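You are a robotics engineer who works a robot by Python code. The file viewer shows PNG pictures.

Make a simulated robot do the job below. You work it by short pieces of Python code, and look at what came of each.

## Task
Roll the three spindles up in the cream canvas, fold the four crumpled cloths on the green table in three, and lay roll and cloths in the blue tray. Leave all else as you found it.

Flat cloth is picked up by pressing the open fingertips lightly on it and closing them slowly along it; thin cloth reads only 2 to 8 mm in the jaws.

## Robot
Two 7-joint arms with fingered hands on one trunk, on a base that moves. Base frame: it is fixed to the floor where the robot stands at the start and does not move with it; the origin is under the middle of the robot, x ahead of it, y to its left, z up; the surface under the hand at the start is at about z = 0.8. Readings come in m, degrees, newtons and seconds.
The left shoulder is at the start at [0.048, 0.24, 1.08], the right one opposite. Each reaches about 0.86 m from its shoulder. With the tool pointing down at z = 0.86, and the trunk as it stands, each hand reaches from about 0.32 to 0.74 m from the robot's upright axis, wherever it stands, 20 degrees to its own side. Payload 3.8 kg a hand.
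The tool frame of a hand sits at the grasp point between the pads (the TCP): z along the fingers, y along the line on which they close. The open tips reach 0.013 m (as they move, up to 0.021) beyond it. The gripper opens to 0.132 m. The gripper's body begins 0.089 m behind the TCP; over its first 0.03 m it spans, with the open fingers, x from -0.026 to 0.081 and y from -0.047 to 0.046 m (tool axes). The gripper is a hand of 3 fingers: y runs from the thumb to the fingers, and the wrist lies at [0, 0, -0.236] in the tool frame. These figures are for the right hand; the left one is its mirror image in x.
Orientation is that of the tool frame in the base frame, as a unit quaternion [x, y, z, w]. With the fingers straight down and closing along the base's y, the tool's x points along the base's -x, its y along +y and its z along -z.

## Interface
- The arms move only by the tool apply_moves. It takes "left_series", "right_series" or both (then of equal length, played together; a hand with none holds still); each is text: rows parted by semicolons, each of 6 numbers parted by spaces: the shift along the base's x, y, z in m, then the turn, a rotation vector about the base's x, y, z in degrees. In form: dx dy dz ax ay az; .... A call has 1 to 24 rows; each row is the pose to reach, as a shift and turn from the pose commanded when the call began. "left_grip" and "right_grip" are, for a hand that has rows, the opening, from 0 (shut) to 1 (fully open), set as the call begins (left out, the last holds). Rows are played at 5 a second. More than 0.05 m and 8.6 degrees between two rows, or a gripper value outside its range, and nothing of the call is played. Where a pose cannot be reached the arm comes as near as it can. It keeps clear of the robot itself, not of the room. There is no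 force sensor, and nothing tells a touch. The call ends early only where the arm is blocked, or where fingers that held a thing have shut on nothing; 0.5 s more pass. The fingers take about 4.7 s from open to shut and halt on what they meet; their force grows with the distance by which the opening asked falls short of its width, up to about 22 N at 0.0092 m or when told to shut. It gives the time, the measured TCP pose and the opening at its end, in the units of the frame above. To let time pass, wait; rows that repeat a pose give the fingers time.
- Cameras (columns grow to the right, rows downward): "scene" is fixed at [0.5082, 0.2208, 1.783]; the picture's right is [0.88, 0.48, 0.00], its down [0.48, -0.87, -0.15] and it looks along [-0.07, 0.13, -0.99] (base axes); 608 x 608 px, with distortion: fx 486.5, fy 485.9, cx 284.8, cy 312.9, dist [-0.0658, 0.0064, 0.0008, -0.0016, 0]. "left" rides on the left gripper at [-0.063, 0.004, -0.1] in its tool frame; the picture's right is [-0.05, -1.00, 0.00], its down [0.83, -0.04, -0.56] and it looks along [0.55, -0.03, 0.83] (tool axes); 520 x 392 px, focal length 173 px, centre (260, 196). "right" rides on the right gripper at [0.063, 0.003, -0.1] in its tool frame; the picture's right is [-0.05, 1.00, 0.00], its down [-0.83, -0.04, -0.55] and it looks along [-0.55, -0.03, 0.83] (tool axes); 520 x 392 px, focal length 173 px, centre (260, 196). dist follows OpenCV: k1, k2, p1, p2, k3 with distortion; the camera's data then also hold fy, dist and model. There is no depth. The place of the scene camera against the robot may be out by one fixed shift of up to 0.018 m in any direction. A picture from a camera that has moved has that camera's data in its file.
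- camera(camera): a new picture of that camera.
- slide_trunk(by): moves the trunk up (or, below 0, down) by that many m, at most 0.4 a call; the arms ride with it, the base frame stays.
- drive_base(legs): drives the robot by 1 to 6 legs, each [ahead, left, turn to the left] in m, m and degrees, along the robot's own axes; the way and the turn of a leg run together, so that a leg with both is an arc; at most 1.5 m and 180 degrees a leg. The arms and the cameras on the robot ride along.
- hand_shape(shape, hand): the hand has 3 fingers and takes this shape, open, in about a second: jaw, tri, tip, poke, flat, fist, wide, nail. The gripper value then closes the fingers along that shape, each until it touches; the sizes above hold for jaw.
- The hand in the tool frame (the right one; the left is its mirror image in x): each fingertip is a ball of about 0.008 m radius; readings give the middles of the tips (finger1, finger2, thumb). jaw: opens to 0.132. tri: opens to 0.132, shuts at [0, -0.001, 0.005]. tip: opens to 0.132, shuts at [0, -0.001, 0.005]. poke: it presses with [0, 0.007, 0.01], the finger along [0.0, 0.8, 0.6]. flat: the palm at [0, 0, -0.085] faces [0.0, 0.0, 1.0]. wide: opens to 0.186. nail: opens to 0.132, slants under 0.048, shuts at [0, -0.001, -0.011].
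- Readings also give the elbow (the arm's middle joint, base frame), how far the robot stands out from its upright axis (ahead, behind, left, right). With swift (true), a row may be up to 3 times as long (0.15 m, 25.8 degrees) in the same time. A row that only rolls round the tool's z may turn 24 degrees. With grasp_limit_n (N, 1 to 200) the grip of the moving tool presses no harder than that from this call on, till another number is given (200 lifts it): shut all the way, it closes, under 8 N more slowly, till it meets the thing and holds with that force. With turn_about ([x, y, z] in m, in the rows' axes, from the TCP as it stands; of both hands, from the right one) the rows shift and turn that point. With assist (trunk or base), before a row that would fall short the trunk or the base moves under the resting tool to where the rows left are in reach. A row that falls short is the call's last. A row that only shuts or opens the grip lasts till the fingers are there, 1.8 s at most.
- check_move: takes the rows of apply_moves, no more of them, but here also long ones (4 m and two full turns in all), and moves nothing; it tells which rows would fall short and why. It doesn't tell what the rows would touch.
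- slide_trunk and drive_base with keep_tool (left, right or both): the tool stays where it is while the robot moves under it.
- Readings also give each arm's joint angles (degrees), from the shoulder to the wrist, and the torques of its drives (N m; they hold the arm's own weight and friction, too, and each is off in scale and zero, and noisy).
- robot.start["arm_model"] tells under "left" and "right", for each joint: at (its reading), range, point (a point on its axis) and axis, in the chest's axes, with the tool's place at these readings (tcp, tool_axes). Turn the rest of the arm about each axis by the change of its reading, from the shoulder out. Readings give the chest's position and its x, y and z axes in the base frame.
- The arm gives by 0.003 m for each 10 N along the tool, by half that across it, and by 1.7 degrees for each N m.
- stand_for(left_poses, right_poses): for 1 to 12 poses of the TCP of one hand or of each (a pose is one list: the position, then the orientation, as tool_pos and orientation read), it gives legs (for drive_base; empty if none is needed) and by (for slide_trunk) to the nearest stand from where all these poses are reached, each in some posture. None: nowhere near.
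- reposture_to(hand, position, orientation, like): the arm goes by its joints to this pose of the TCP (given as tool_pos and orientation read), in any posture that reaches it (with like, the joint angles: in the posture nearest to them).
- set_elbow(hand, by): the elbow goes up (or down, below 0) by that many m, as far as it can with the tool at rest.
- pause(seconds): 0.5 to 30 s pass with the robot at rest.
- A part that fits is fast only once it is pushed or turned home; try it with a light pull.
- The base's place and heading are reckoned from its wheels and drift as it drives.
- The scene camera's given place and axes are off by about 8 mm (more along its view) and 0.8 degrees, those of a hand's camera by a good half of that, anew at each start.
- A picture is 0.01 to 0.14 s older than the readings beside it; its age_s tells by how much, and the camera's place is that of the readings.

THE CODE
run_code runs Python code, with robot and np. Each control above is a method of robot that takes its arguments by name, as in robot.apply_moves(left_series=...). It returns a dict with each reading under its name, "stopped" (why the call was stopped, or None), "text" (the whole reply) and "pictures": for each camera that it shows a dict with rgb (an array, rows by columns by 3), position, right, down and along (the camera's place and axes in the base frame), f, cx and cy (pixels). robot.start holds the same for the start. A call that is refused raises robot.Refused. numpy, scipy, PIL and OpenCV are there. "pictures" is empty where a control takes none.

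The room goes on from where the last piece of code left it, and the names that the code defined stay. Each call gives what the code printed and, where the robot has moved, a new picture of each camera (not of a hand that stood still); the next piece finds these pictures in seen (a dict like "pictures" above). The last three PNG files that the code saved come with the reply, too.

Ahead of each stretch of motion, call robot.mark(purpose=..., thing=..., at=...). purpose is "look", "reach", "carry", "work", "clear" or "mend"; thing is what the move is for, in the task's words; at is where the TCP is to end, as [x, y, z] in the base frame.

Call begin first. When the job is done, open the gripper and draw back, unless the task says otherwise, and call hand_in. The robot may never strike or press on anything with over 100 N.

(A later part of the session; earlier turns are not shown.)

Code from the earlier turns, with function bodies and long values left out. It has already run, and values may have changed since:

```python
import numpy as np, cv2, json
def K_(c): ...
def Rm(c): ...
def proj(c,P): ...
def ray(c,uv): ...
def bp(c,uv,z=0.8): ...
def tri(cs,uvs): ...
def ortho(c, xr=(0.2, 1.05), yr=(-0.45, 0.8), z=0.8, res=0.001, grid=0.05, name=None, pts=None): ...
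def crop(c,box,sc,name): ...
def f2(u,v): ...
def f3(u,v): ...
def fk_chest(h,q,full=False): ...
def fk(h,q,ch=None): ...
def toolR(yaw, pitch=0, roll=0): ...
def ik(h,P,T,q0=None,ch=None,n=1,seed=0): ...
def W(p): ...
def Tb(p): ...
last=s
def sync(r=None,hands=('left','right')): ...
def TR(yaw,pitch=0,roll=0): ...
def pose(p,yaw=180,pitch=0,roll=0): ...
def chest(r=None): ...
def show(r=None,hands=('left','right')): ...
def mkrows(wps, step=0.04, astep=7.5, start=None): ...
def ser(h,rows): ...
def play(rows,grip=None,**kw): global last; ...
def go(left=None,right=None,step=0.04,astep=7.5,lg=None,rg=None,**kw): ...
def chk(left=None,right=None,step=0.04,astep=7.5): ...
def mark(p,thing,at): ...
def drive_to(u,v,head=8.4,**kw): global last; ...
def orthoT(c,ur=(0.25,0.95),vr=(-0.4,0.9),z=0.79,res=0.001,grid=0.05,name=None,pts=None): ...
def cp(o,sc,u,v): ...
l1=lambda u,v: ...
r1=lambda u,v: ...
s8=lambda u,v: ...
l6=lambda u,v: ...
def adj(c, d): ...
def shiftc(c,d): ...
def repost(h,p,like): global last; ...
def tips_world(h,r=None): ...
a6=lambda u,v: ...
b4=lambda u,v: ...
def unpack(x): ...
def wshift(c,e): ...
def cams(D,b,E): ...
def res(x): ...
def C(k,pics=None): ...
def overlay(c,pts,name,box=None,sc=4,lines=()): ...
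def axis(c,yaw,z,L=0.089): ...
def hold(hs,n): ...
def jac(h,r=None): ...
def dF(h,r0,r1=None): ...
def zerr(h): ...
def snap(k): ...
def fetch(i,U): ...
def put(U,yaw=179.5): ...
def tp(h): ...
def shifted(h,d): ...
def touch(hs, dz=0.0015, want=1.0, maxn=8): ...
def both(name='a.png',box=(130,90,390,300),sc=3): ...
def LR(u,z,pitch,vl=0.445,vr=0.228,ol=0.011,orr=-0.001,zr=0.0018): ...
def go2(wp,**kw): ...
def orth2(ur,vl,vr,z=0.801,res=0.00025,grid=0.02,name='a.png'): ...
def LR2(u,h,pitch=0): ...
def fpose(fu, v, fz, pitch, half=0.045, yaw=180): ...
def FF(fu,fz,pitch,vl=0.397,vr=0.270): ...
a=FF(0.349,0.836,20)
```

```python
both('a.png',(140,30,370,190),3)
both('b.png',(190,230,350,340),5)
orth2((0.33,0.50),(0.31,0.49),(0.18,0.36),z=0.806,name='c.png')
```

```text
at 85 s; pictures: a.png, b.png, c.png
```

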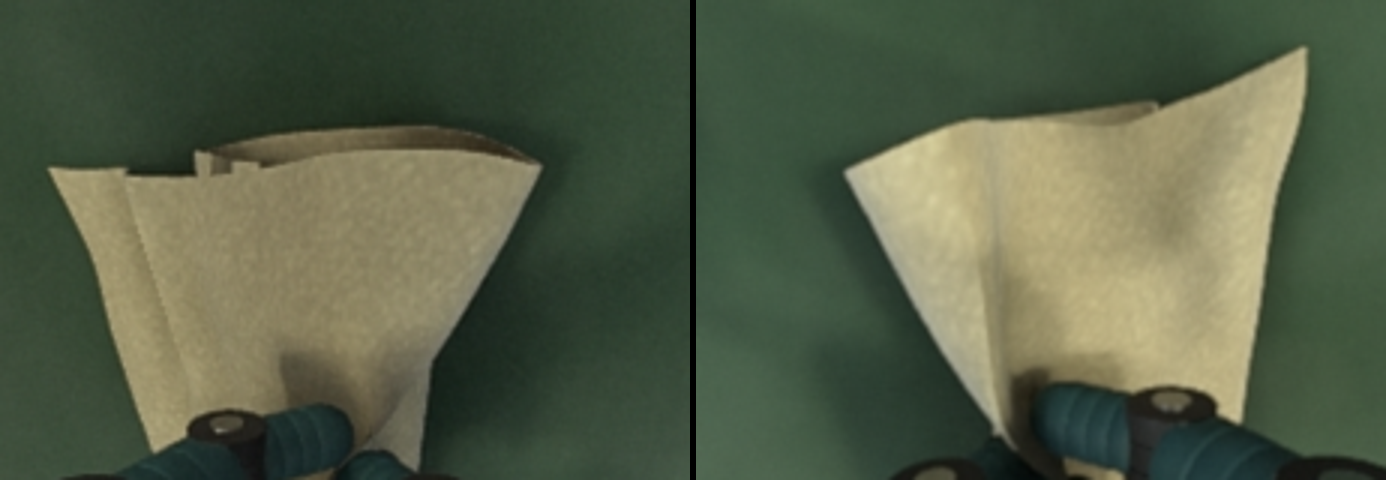

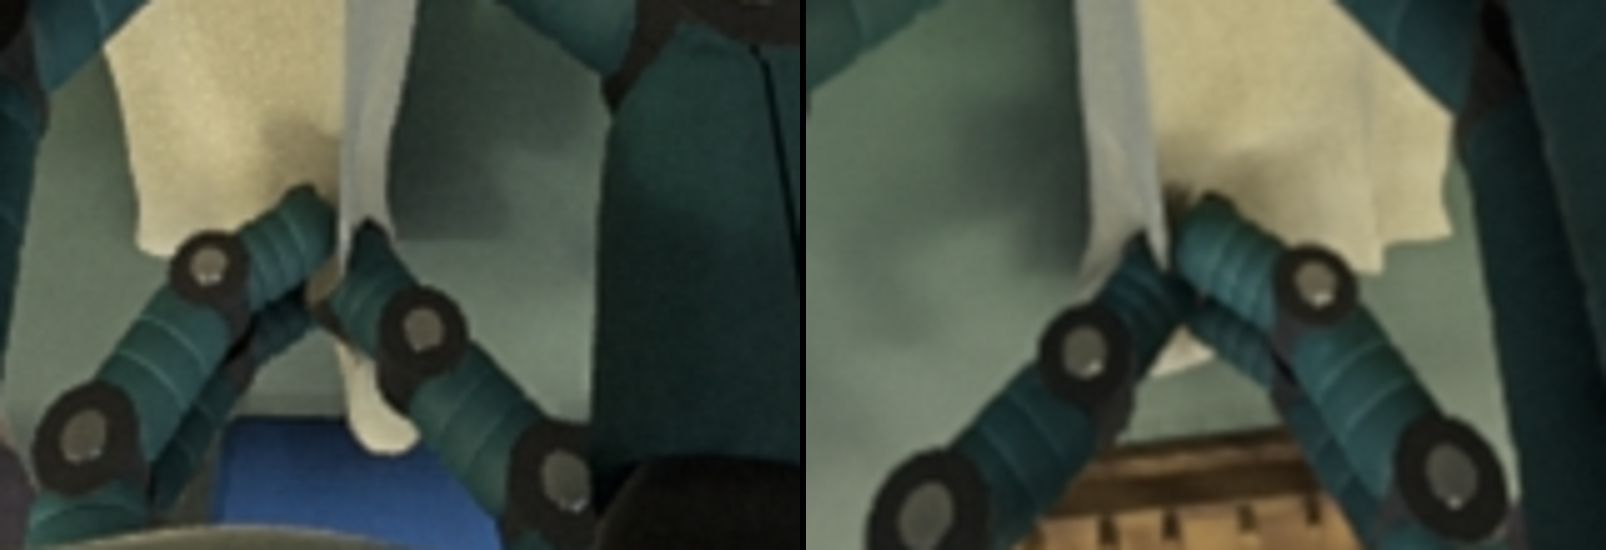

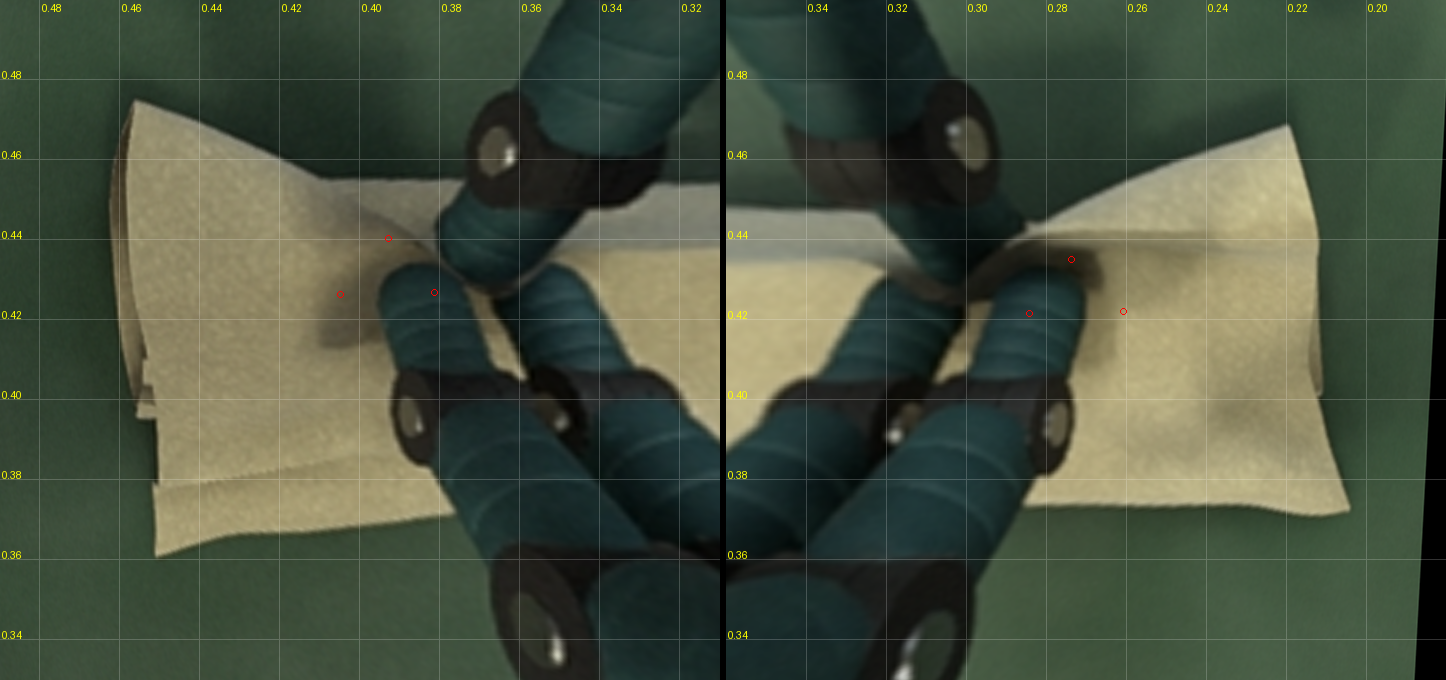

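```python
mark('mend','roll',FF(0.36,0.81,22)[0][0])
go(left=[pose([0.426,0.392,0.845],180,3),pose([0.417,0.392,0.839],180,8)],right=[pose([0.420,0.272,0.847],180,3),pose([0.411,0.272,0.841],180,8)],step=0.007)
e=FF(0.385,0.829,22,0.394,0.272)
go2([e],step=0.002,astep=1.1,lg=0.57,rg=0.57); print(last['left_opening'],last['right_opening'])
go2([FF(0.383,0.8105,22,0.394,0.272)],step=0.007); print(zerr('left'),zerr('right'))
go2([FF(0.36,0.8098,22,0.394,0.272)],step=0.007); show()
orth2((0.31,0.51),(0.30,0.49),(0.18,0.37),z=0.805)
both('b.png',(130,60,390,350),3)
```

```text
0.0747 0.0747
-0.29321597654996534 0.1067840234499906
t 92.1 stopped None base [-0.0794, 0.3235, 8.3] chest [-0.0394, 0.3277, 1.0753]
left uvz [0.3997 0.395  0.8319] err mm [-0.2  1.   0.6] deg [ 0.1  0.  -0.2] open 0.0747 q [110.9, 52.1, -81.8, 131.8, -114.4, 87.5, 106.1]
   tips [[-0.0127, 0.0467, 0.0049], [0.0117, 0.046, 0.0051], [0.0, -0.0463, 0.0038]] tq [12.81, 3.01, 5.63, -0.04, -0.21, 0.08, 0.03]
right uvz [0.3937 0.2729 0.8332] err mm [-0.2  0.9  0.1] deg [-0.1  0.3 -0.1] open 0.0747 q [144.2, 45.3, -116.9, 131.4, -107.5, 58.2, 119.7]
   tips [[0.0121, 0.0449, 0.0051], [-0.0124, 0.046, 0.0056], [-0.0002, -0.0465, 0.0041]] tq [11.67, 3.58, 4.61, -2.7, -0.33, 0.16, -0.18]
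at 92 s; pictures: scene, right, left, a.png, b.png
```

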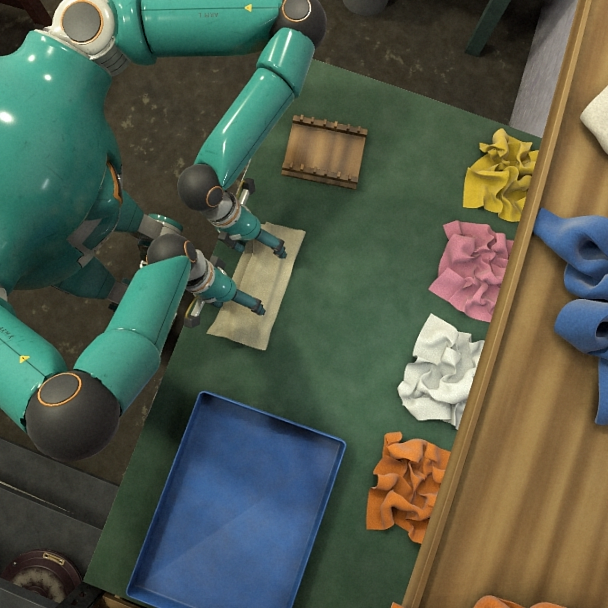

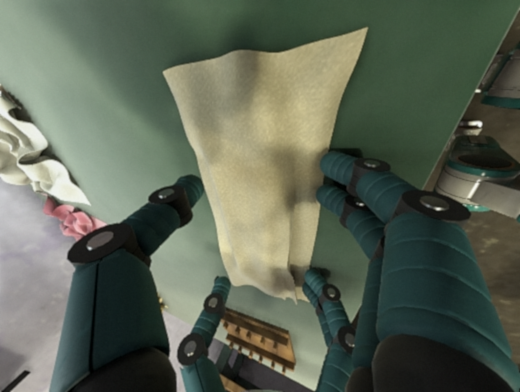

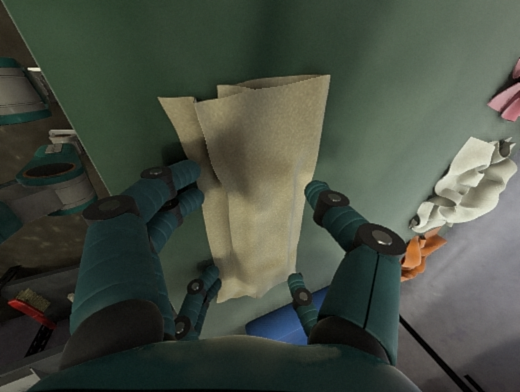

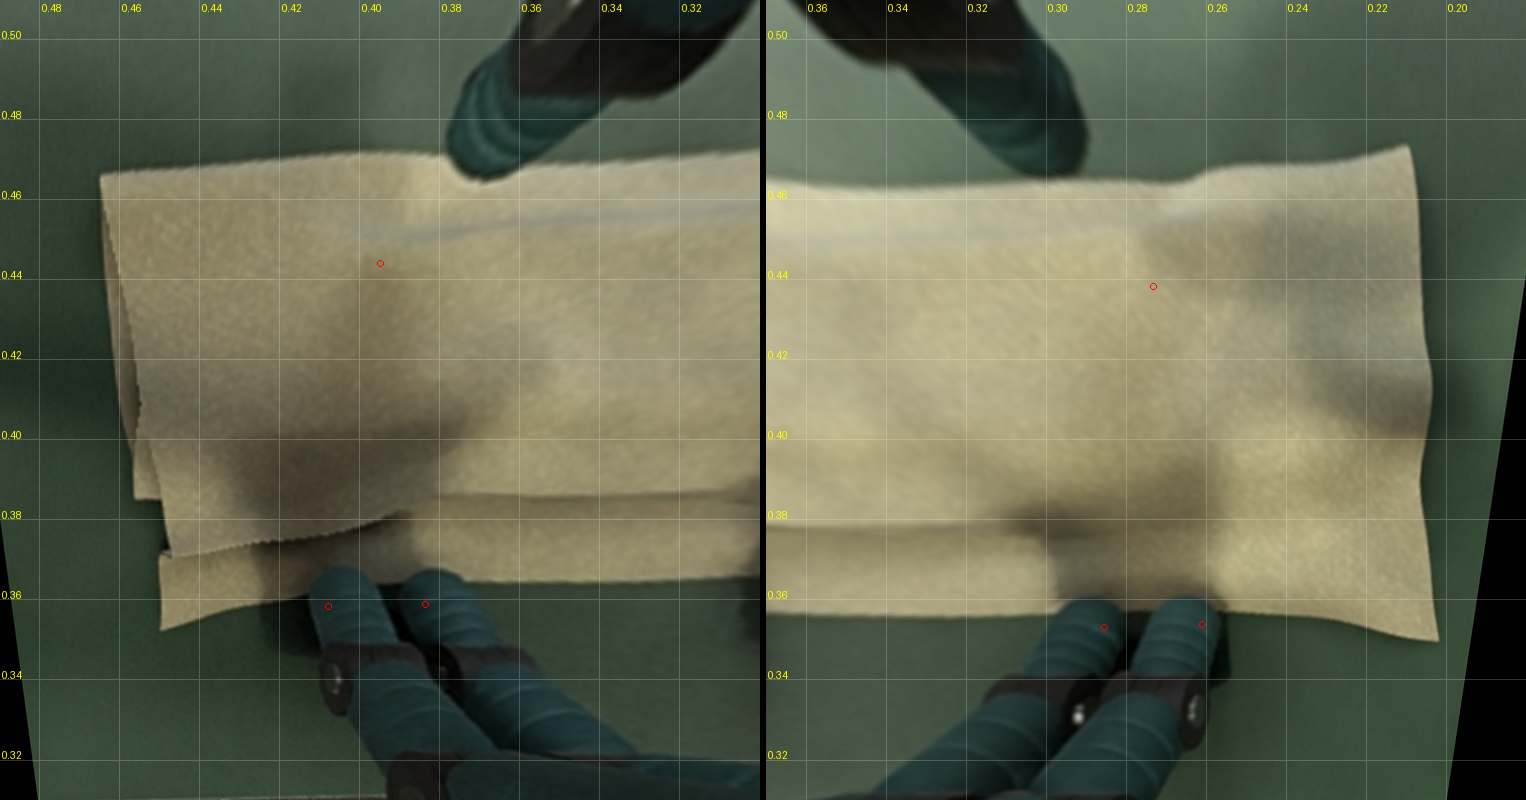

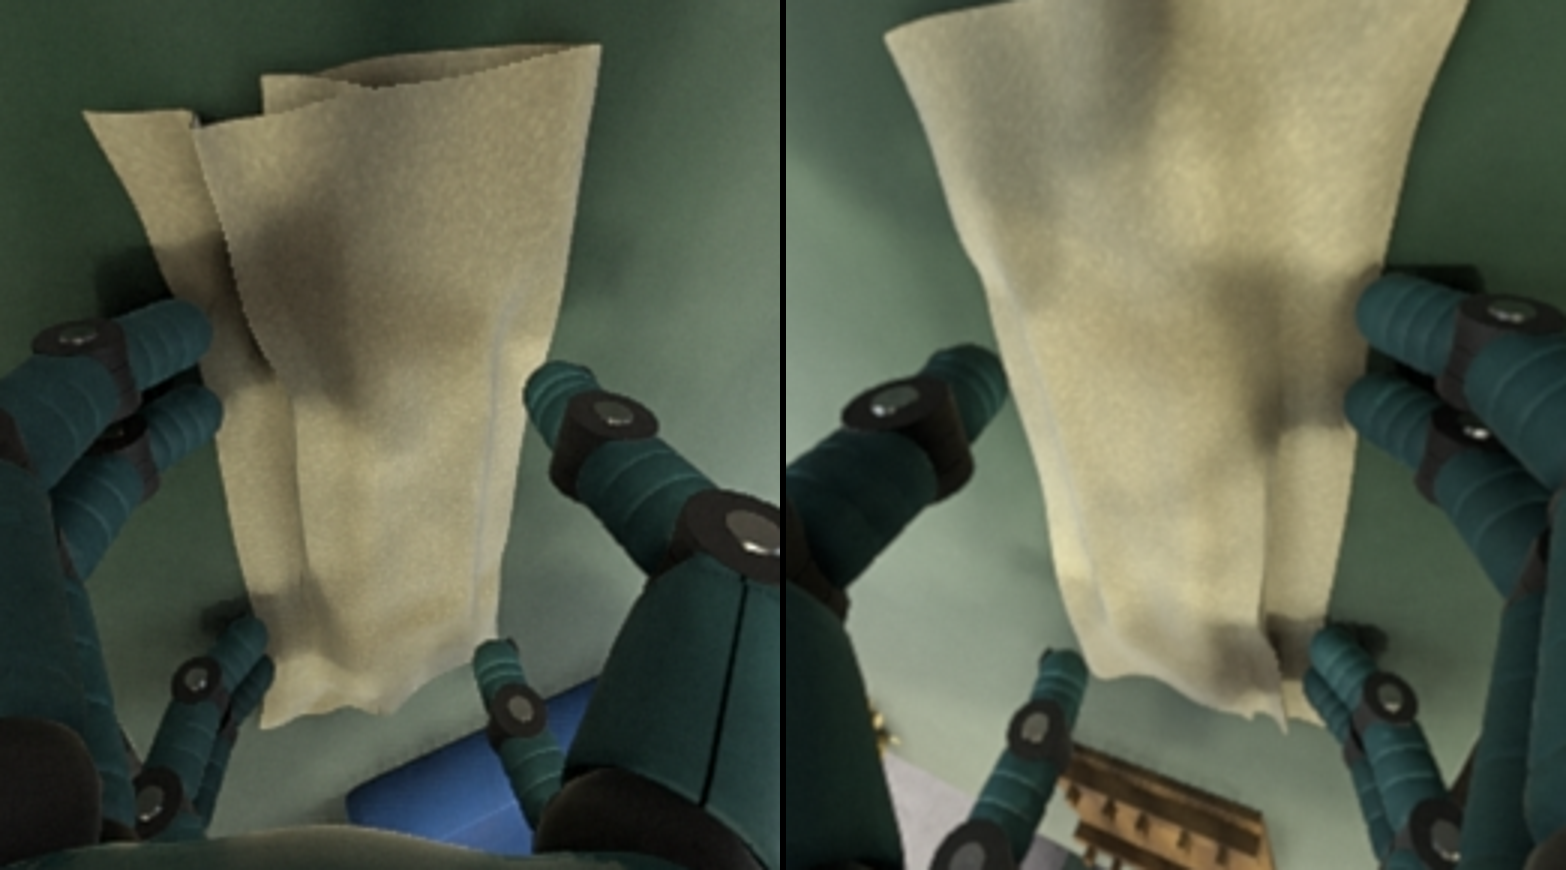

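```python
mark('mend','roll',FF(0.345,0.807,22)[0][0])
F2=lambda u,z:FF(u,z,22,0.399,0.269)
go2([F2(0.364,0.817),F2(0.374,0.816),F2(0.374,0.8072)],step=0.005); print(zerr('left'),zerr('right'))
go2([F2(0.348,0.8072)],step=0.006); show()
orth2((0.29,0.49),(0.30,0.49),(0.18,0.37),z=0.805)
both('b.png',(130,20,390,350),3)
```

```text
1.8067840234500254 1.0067840234500025
t 95.1 stopped None base [-0.0794, 0.3235, 8.3] chest [-0.0395, 0.3277, 1.0752]
left uvz [0.3884 0.3995 0.8301] err mm [0.6 0.5 1.4] deg [ 0.1 -0.1 -0.2] open 0.0733 q [110.9, 52.7, -82.4, 134.3, -114.9, 87.9, 108.1]
   tips [[-0.0126, 0.0447, 0.0046], [0.0122, 0.0442, 0.0051], [0.0, -0.0463, 0.0038]] tq [10.03, 1.89, 3.79, 0.46, 0.64, -0.22, -0.02]
right uvz [0.3828 0.2704 0.8318] err mm [1.  1.4 1.3] deg [-0.   0.2 -0.2] open 0.0747 q [144.6, 45.1, -117.3, 133.6, -108.6, 58.5, 122.3]
   tips [[0.0115, 0.0449, 0.0061], [-0.0117, 0.0452, 0.0061], [-0.0002, -0.0465, 0.0041]] tq [10.0, 1.36, 4.04, -1.08, 0.13, -0.37, -0.11]
at 95 s; pictures: scene, right, left, a.png, b.png
```

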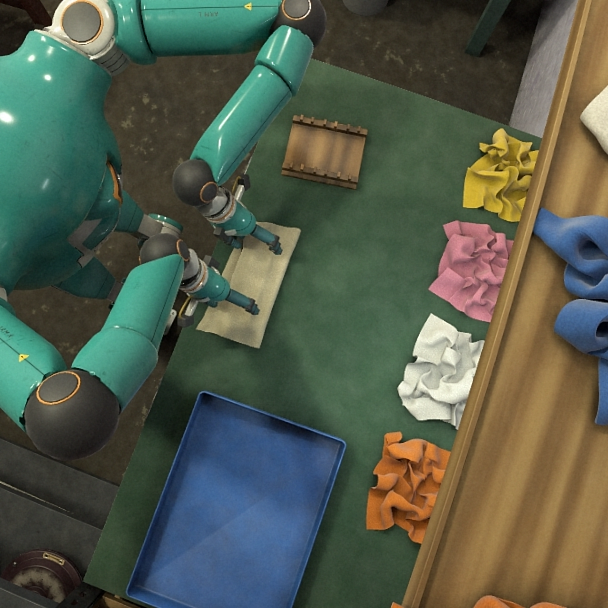

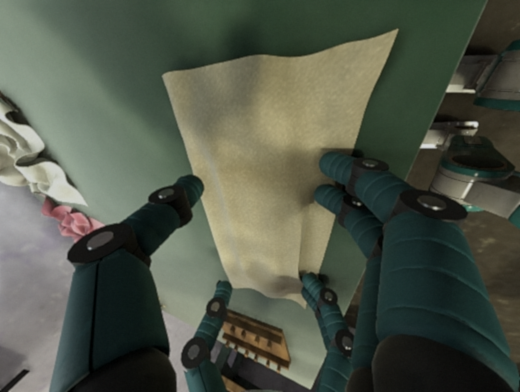

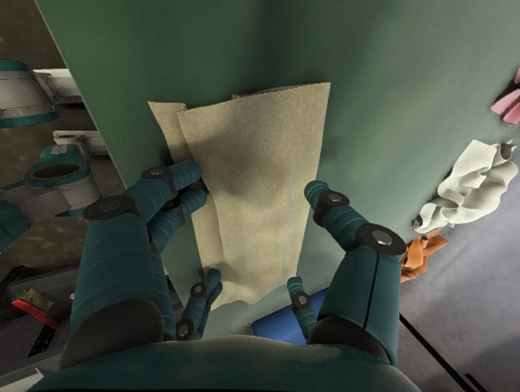

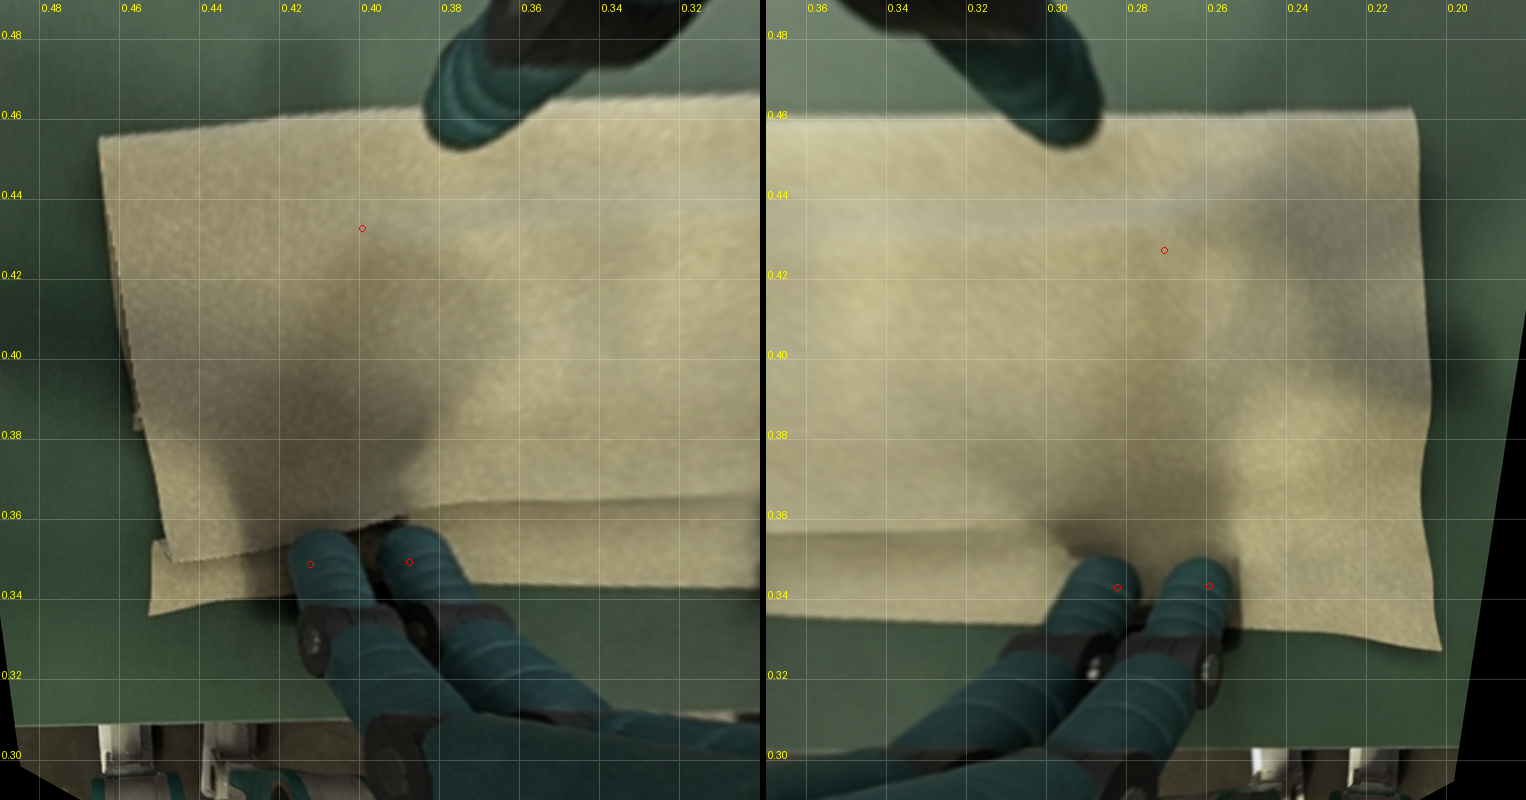

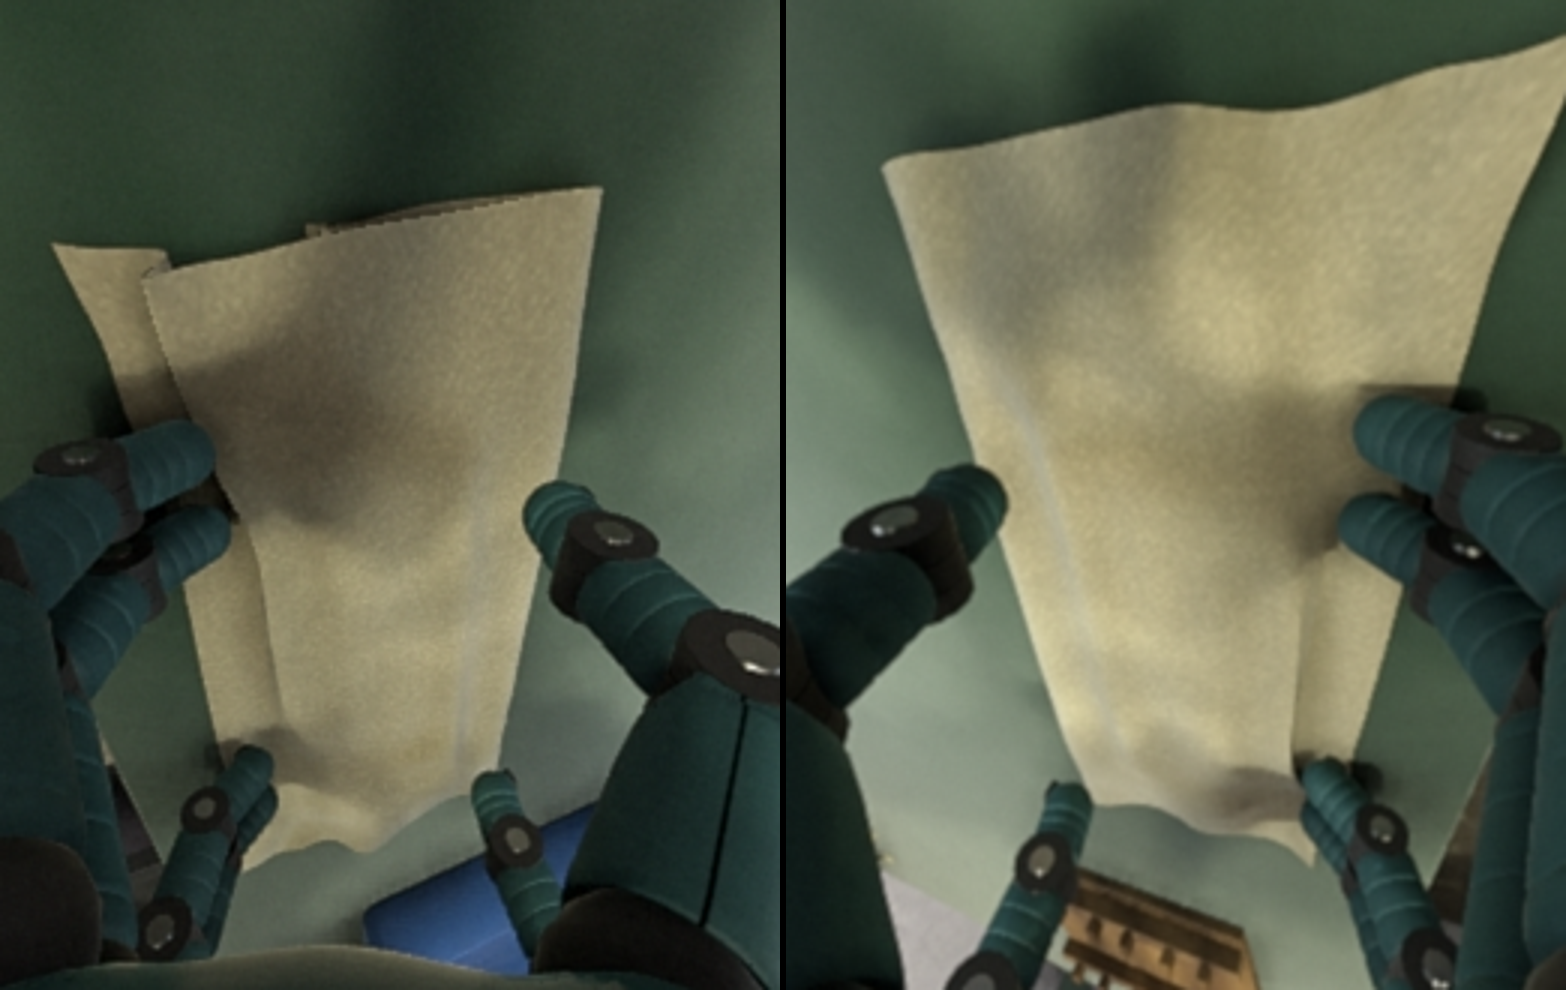

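```python
mark('mend','roll',FF(0.322,0.807,21)[0][0])
F2=lambda u,z,p=22:FF(u,z,p,0.399,0.269)
go2([F2(0.323,0.807,20)],step=0.006); show()
orth2((0.29,0.49),(0.30,0.49),(0.18,0.37),z=0.805)
both('b.png',(130,20,390,350),3)
_=orthoT(snap('scene'),(0.28,0.56),(0.15,0.52),z=0.812,res=0.0004,grid=0.02,name='o.png')
```

```text
t 96.6 stopped None base [-0.0794, 0.3235, 8.3] chest [-0.0394, 0.3277, 1.0751]
left uvz [0.3641 0.3991 0.8294] err mm [0.5 0.1 2.3] deg [-0.1  0.2 -0. ] open 0.0751 q [110.6, 51.9, -81.5, 136.9, -112.5, 89.3, 110.9]
   tips [[-0.012, 0.0468, 0.0056], [0.012, 0.0468, 0.0046], [0.0, -0.0463, 0.0038]] tq [10.57, 1.72, 3.7, 1.06, 0.54, -0.21, 0.1]
right uvz [0.3587 0.27   0.8308] err mm [1.1 1.  1.9] deg [-0.  -0.2 -0.1] open 0.0755 q [144.4, 44.8, -115.8, 136.7, -107.9, 59.5, 124.9]
   tips [[0.0115, 0.0449, 0.0061], [-0.0117, 0.0452, 0.0061], [-0.0002, -0.0465, 0.0041]] tq [9.25, 0.84, 3.75, -0.37, 0.11, -0.29, -0.18]
at 97 s; pictures: scene, right, left, a.png, b.png, o.png
```

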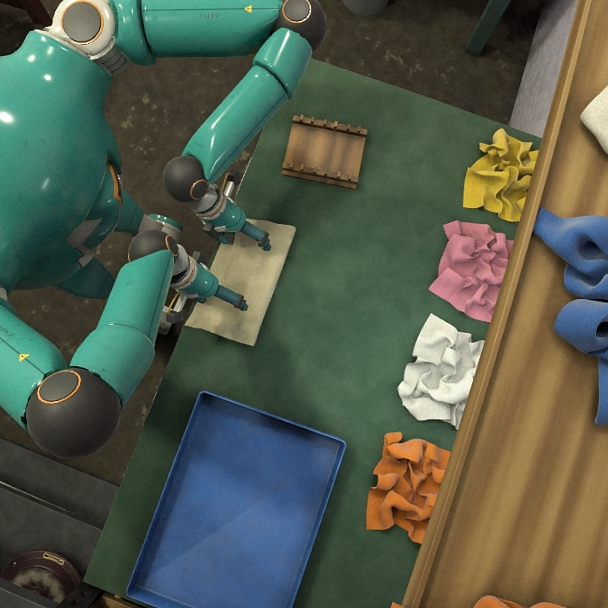

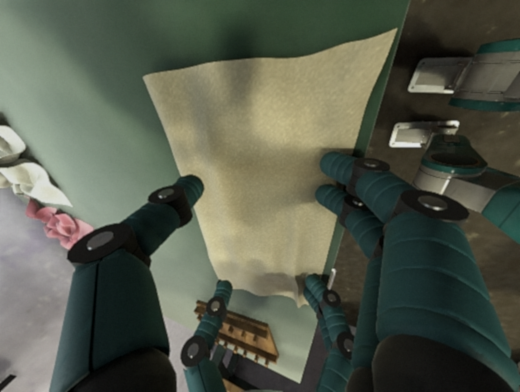

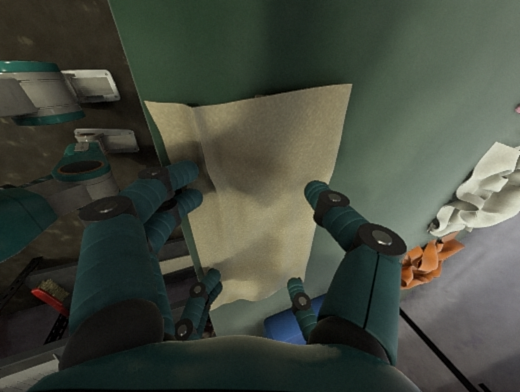

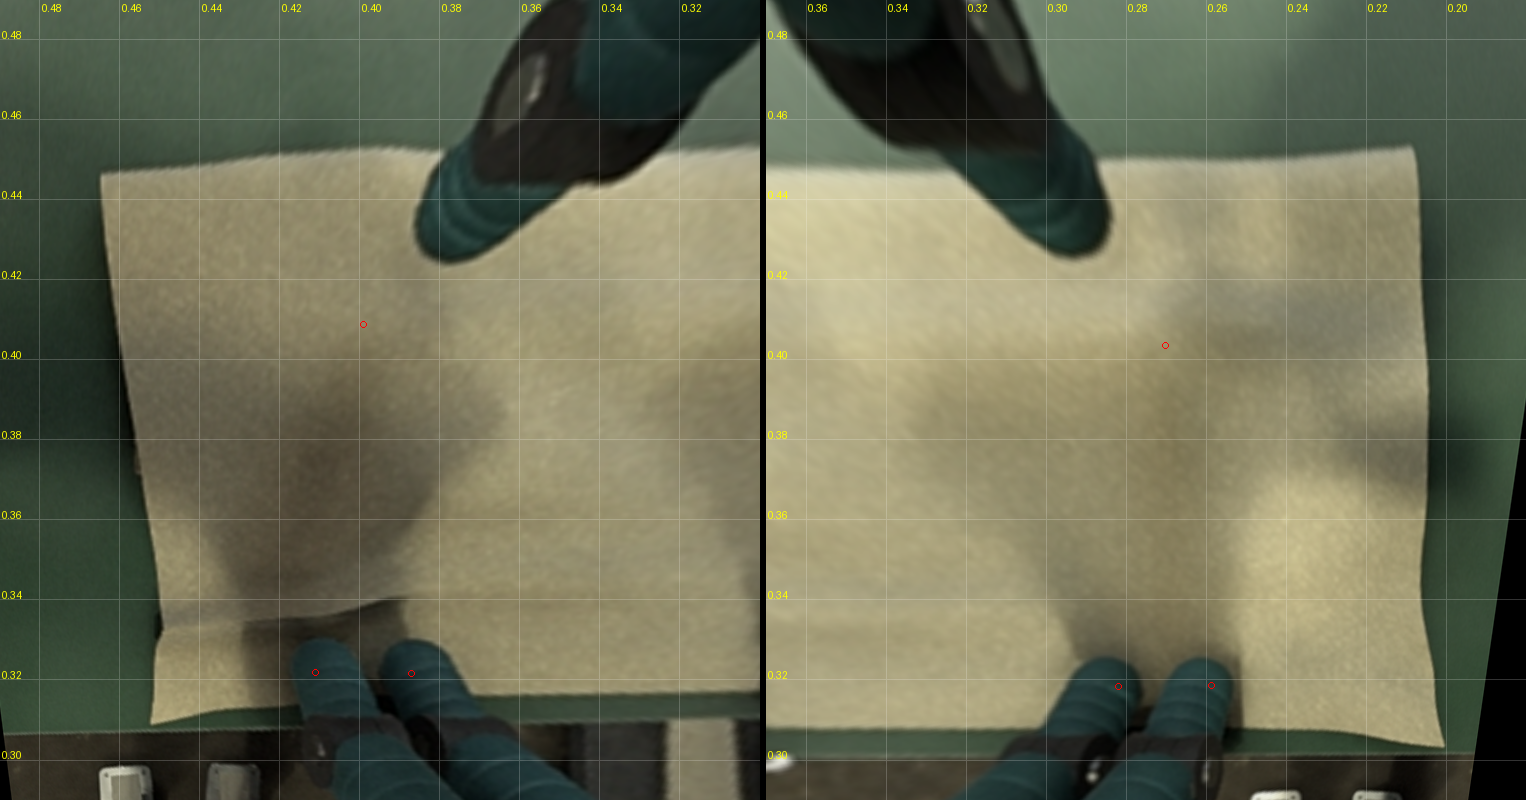

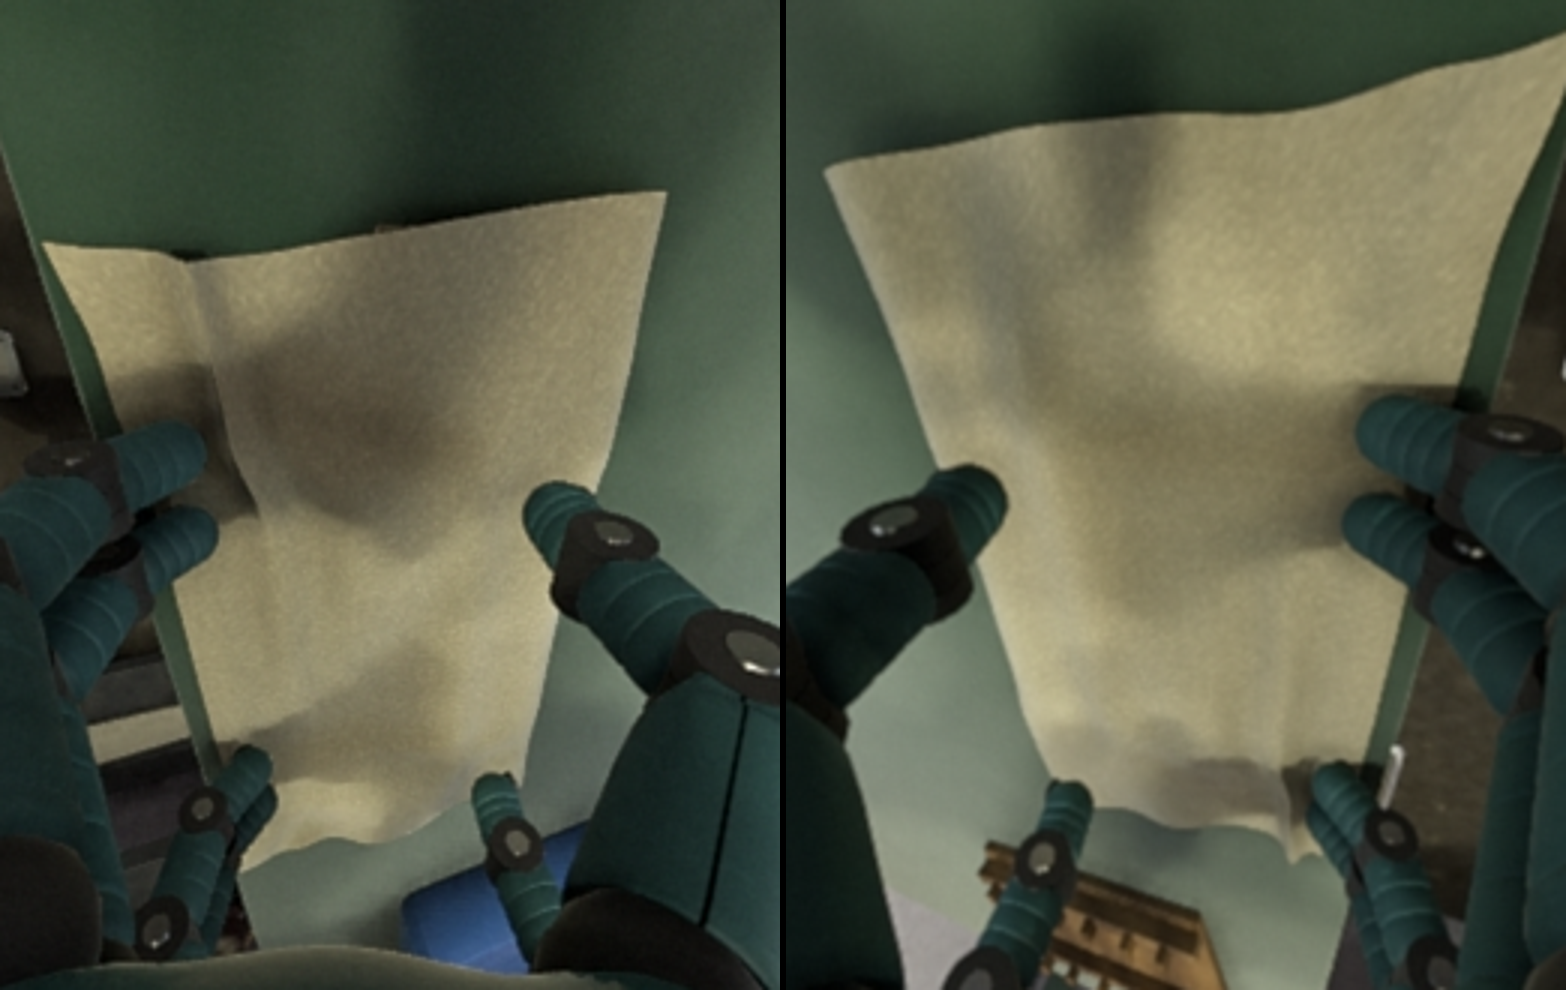

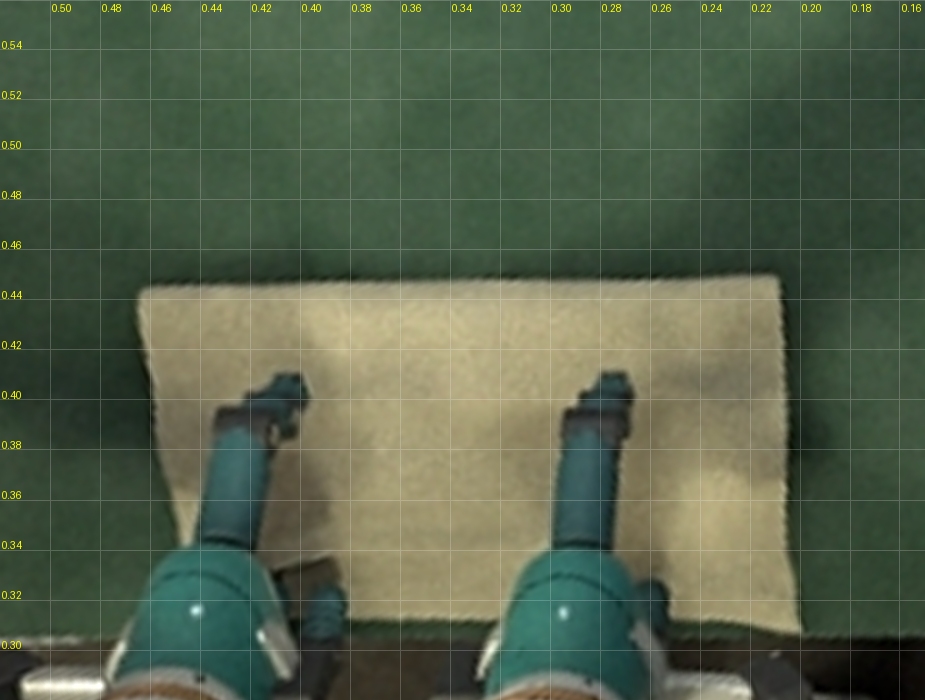

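```python
mark('mend','roll',FF(0.408,0.824,18)[0][0])
F2=lambda u,z,p=18:FF(u,z,p,0.393,0.273)
go2([FF(0.326,0.820,20,0.399,0.269),F2(0.37,0.84),F2(0.408,0.838),F2(0.408,0.828)],step=[0.008,0.02,0.02,0.006]); print(zerr('left'),zerr('right'))
touch(['left','right'],dz=0.002,want=1.0,maxn=4); show()
print(Tb(tips_world('left')).round(4),Tb(tips_world('right')).round(4))
both('b.png',(130,20,390,350),3)
```

```text
0.7389526716516936 0.03895267165165972
{'left': (np.float64(0.8447), np.float64(0.2)), 'right': (np.float64(0.8465), np.float64(-0.2))}
{'left': (np.float64(0.8427), np.float64(0.3)), 'right': (np.float64(0.8445), np.float64(-0.1))}
{'left': (np.float64(0.8407), np.float64(1.0)), 'right': (np.float64(0.8425), np.float64(0.6))}
{'left': (np.float64(0.8407), np.float64(0.5)), 'right': (np.float64(0.8405), np.float64(0.8))}
t 101.1 stopped None base [-0.0794, 0.3235, 8.3] chest [-0.0389, 0.3275, 1.0736]
left uvz [0.4491 0.3936 0.8412] err mm [-0.1  0.6  0.5] deg [-0.1  0.2 -0.1] open 0.0751 q [112.5, 53.1, -80.3, 119.6, -106.7, 83.3, 93.3]
   tips [[-0.0118, 0.0464, 0.0055], [0.0118, 0.0462, 0.0051], [0.0002, -0.0472, 0.004]] tq [13.4, 3.06, 5.72, 0.19, -0.13, -0.03, 0.07]
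right uvz [0.4427 0.2741 0.8413] err mm [-0.6  1.1  0.8] deg [-0.1 -0.   0. ] open 0.0751 q [143.7, 47.3, -116.9, 119.8, -95.7, 54.7, 101.6]
   tips [[0.0116, 0.0448, 0.0052], [-0.0118, 0.0462, 0.0049], [0.0, -0.0468, 0.0046]] tq [11.2, 1.61, 4.83, -2.58, -0.31, 0.06, -0.06]
[[0.4066 0.4055 0.8218]
 [0.4067 0.3819 0.8223]
 [0.4953 0.3933 0.8518]] [[0.4017 0.2624 0.8225]
 [0.4003 0.2858 0.8223]
 [0.4886 0.2741 0.8514]]
at 101 s; pictures: scene, right, left, b.png
```

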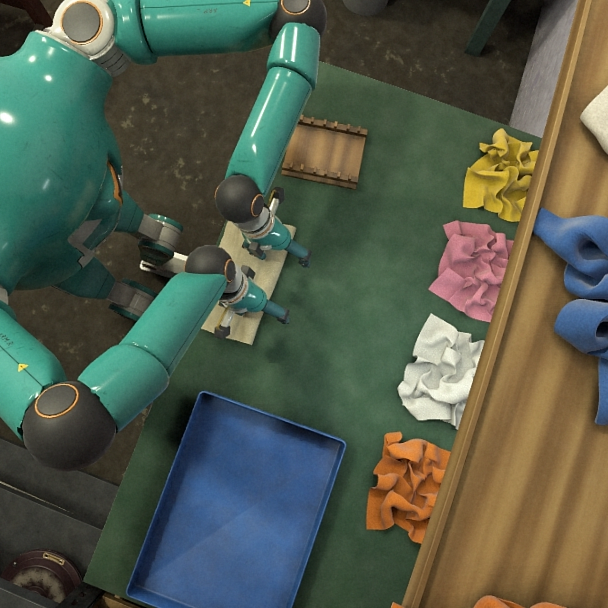

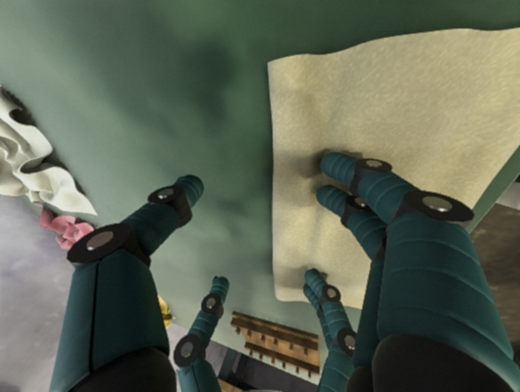

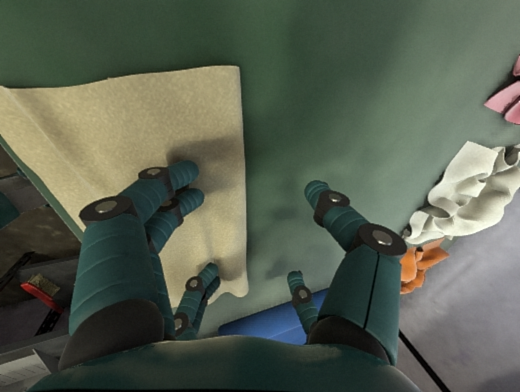

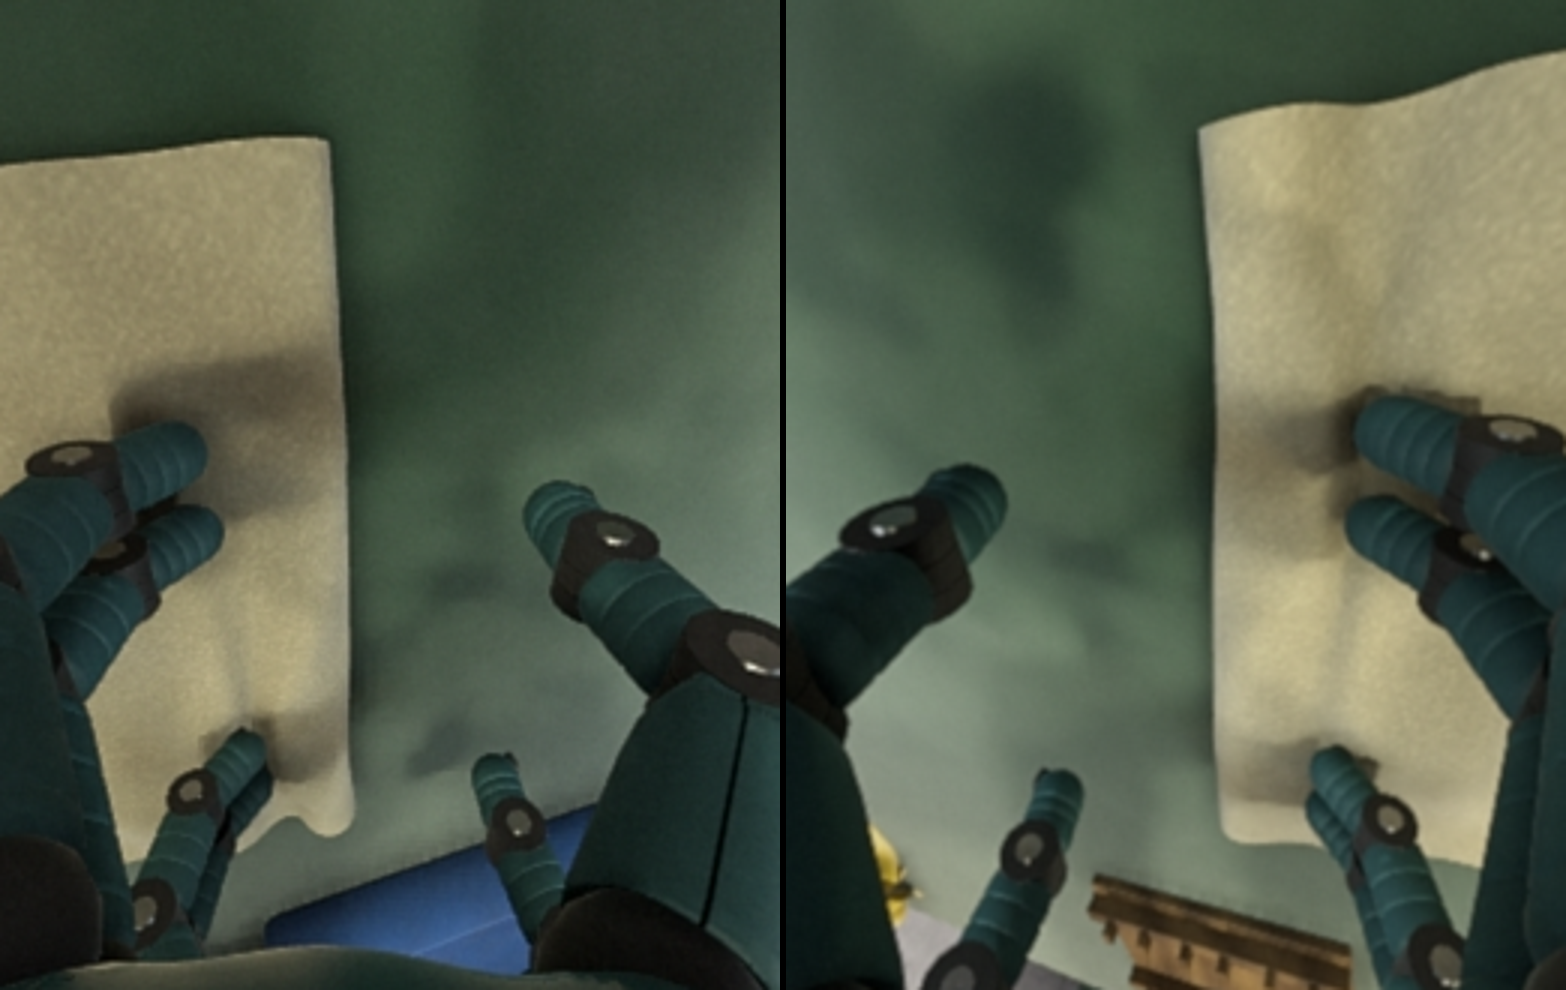

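```python
mark('work','roll',FF(0.44,0.82,18)[0][0])
def F3(u,z,p=18): return fpose(u,0.393,z,p),fpose(u-0.006,0.273,z+0.0005,p)
go2([F3(0.4095,0.8203),F3(0.44,0.8203)],step=[0.004,0.006]); show()
orth2((0.30,0.52),(0.30,0.49),(0.18,0.37),z=0.808)
both('b.png',(130,20,390,350),3)
```

```text
t 103.2 stopped None base [-0.0794, 0.3235, 8.3] chest [-0.0398, 0.3276, 1.0737]
left uvz [0.4802 0.3931 0.8424] err mm [-1.1  0.1  3.4] deg [-0.2  0.5 -0.2] open 0.074 q [112.2, 52.3, -79.8, 112.8, -105.8, 81.9, 87.3]
   tips [[-0.0113, 0.0449, 0.0052], [0.0118, 0.0455, 0.0049], [0.0002, -0.0472, 0.004]] tq [11.9, 3.42, 4.65, 0.0, -0.33, -0.15, 0.06]
right uvz [0.4734 0.2742 0.8431] err mm [-1.8  1.2  3.6] deg [ 0.1  0.5 -0. ] open 0.0744 q [141.8, 47.3, -116.2, 113.2, -92.4, 54.6, 93.9]
   tips [[0.0116, 0.0448, 0.0052], [-0.0122, 0.0448, 0.0056], [0.0, -0.0468, 0.0046]] tq [9.72, 1.21, 3.58, -3.12, -0.41, -0.15, -0.1]
at 105 s; pictures: scene, right, left, a.png, b.png
```

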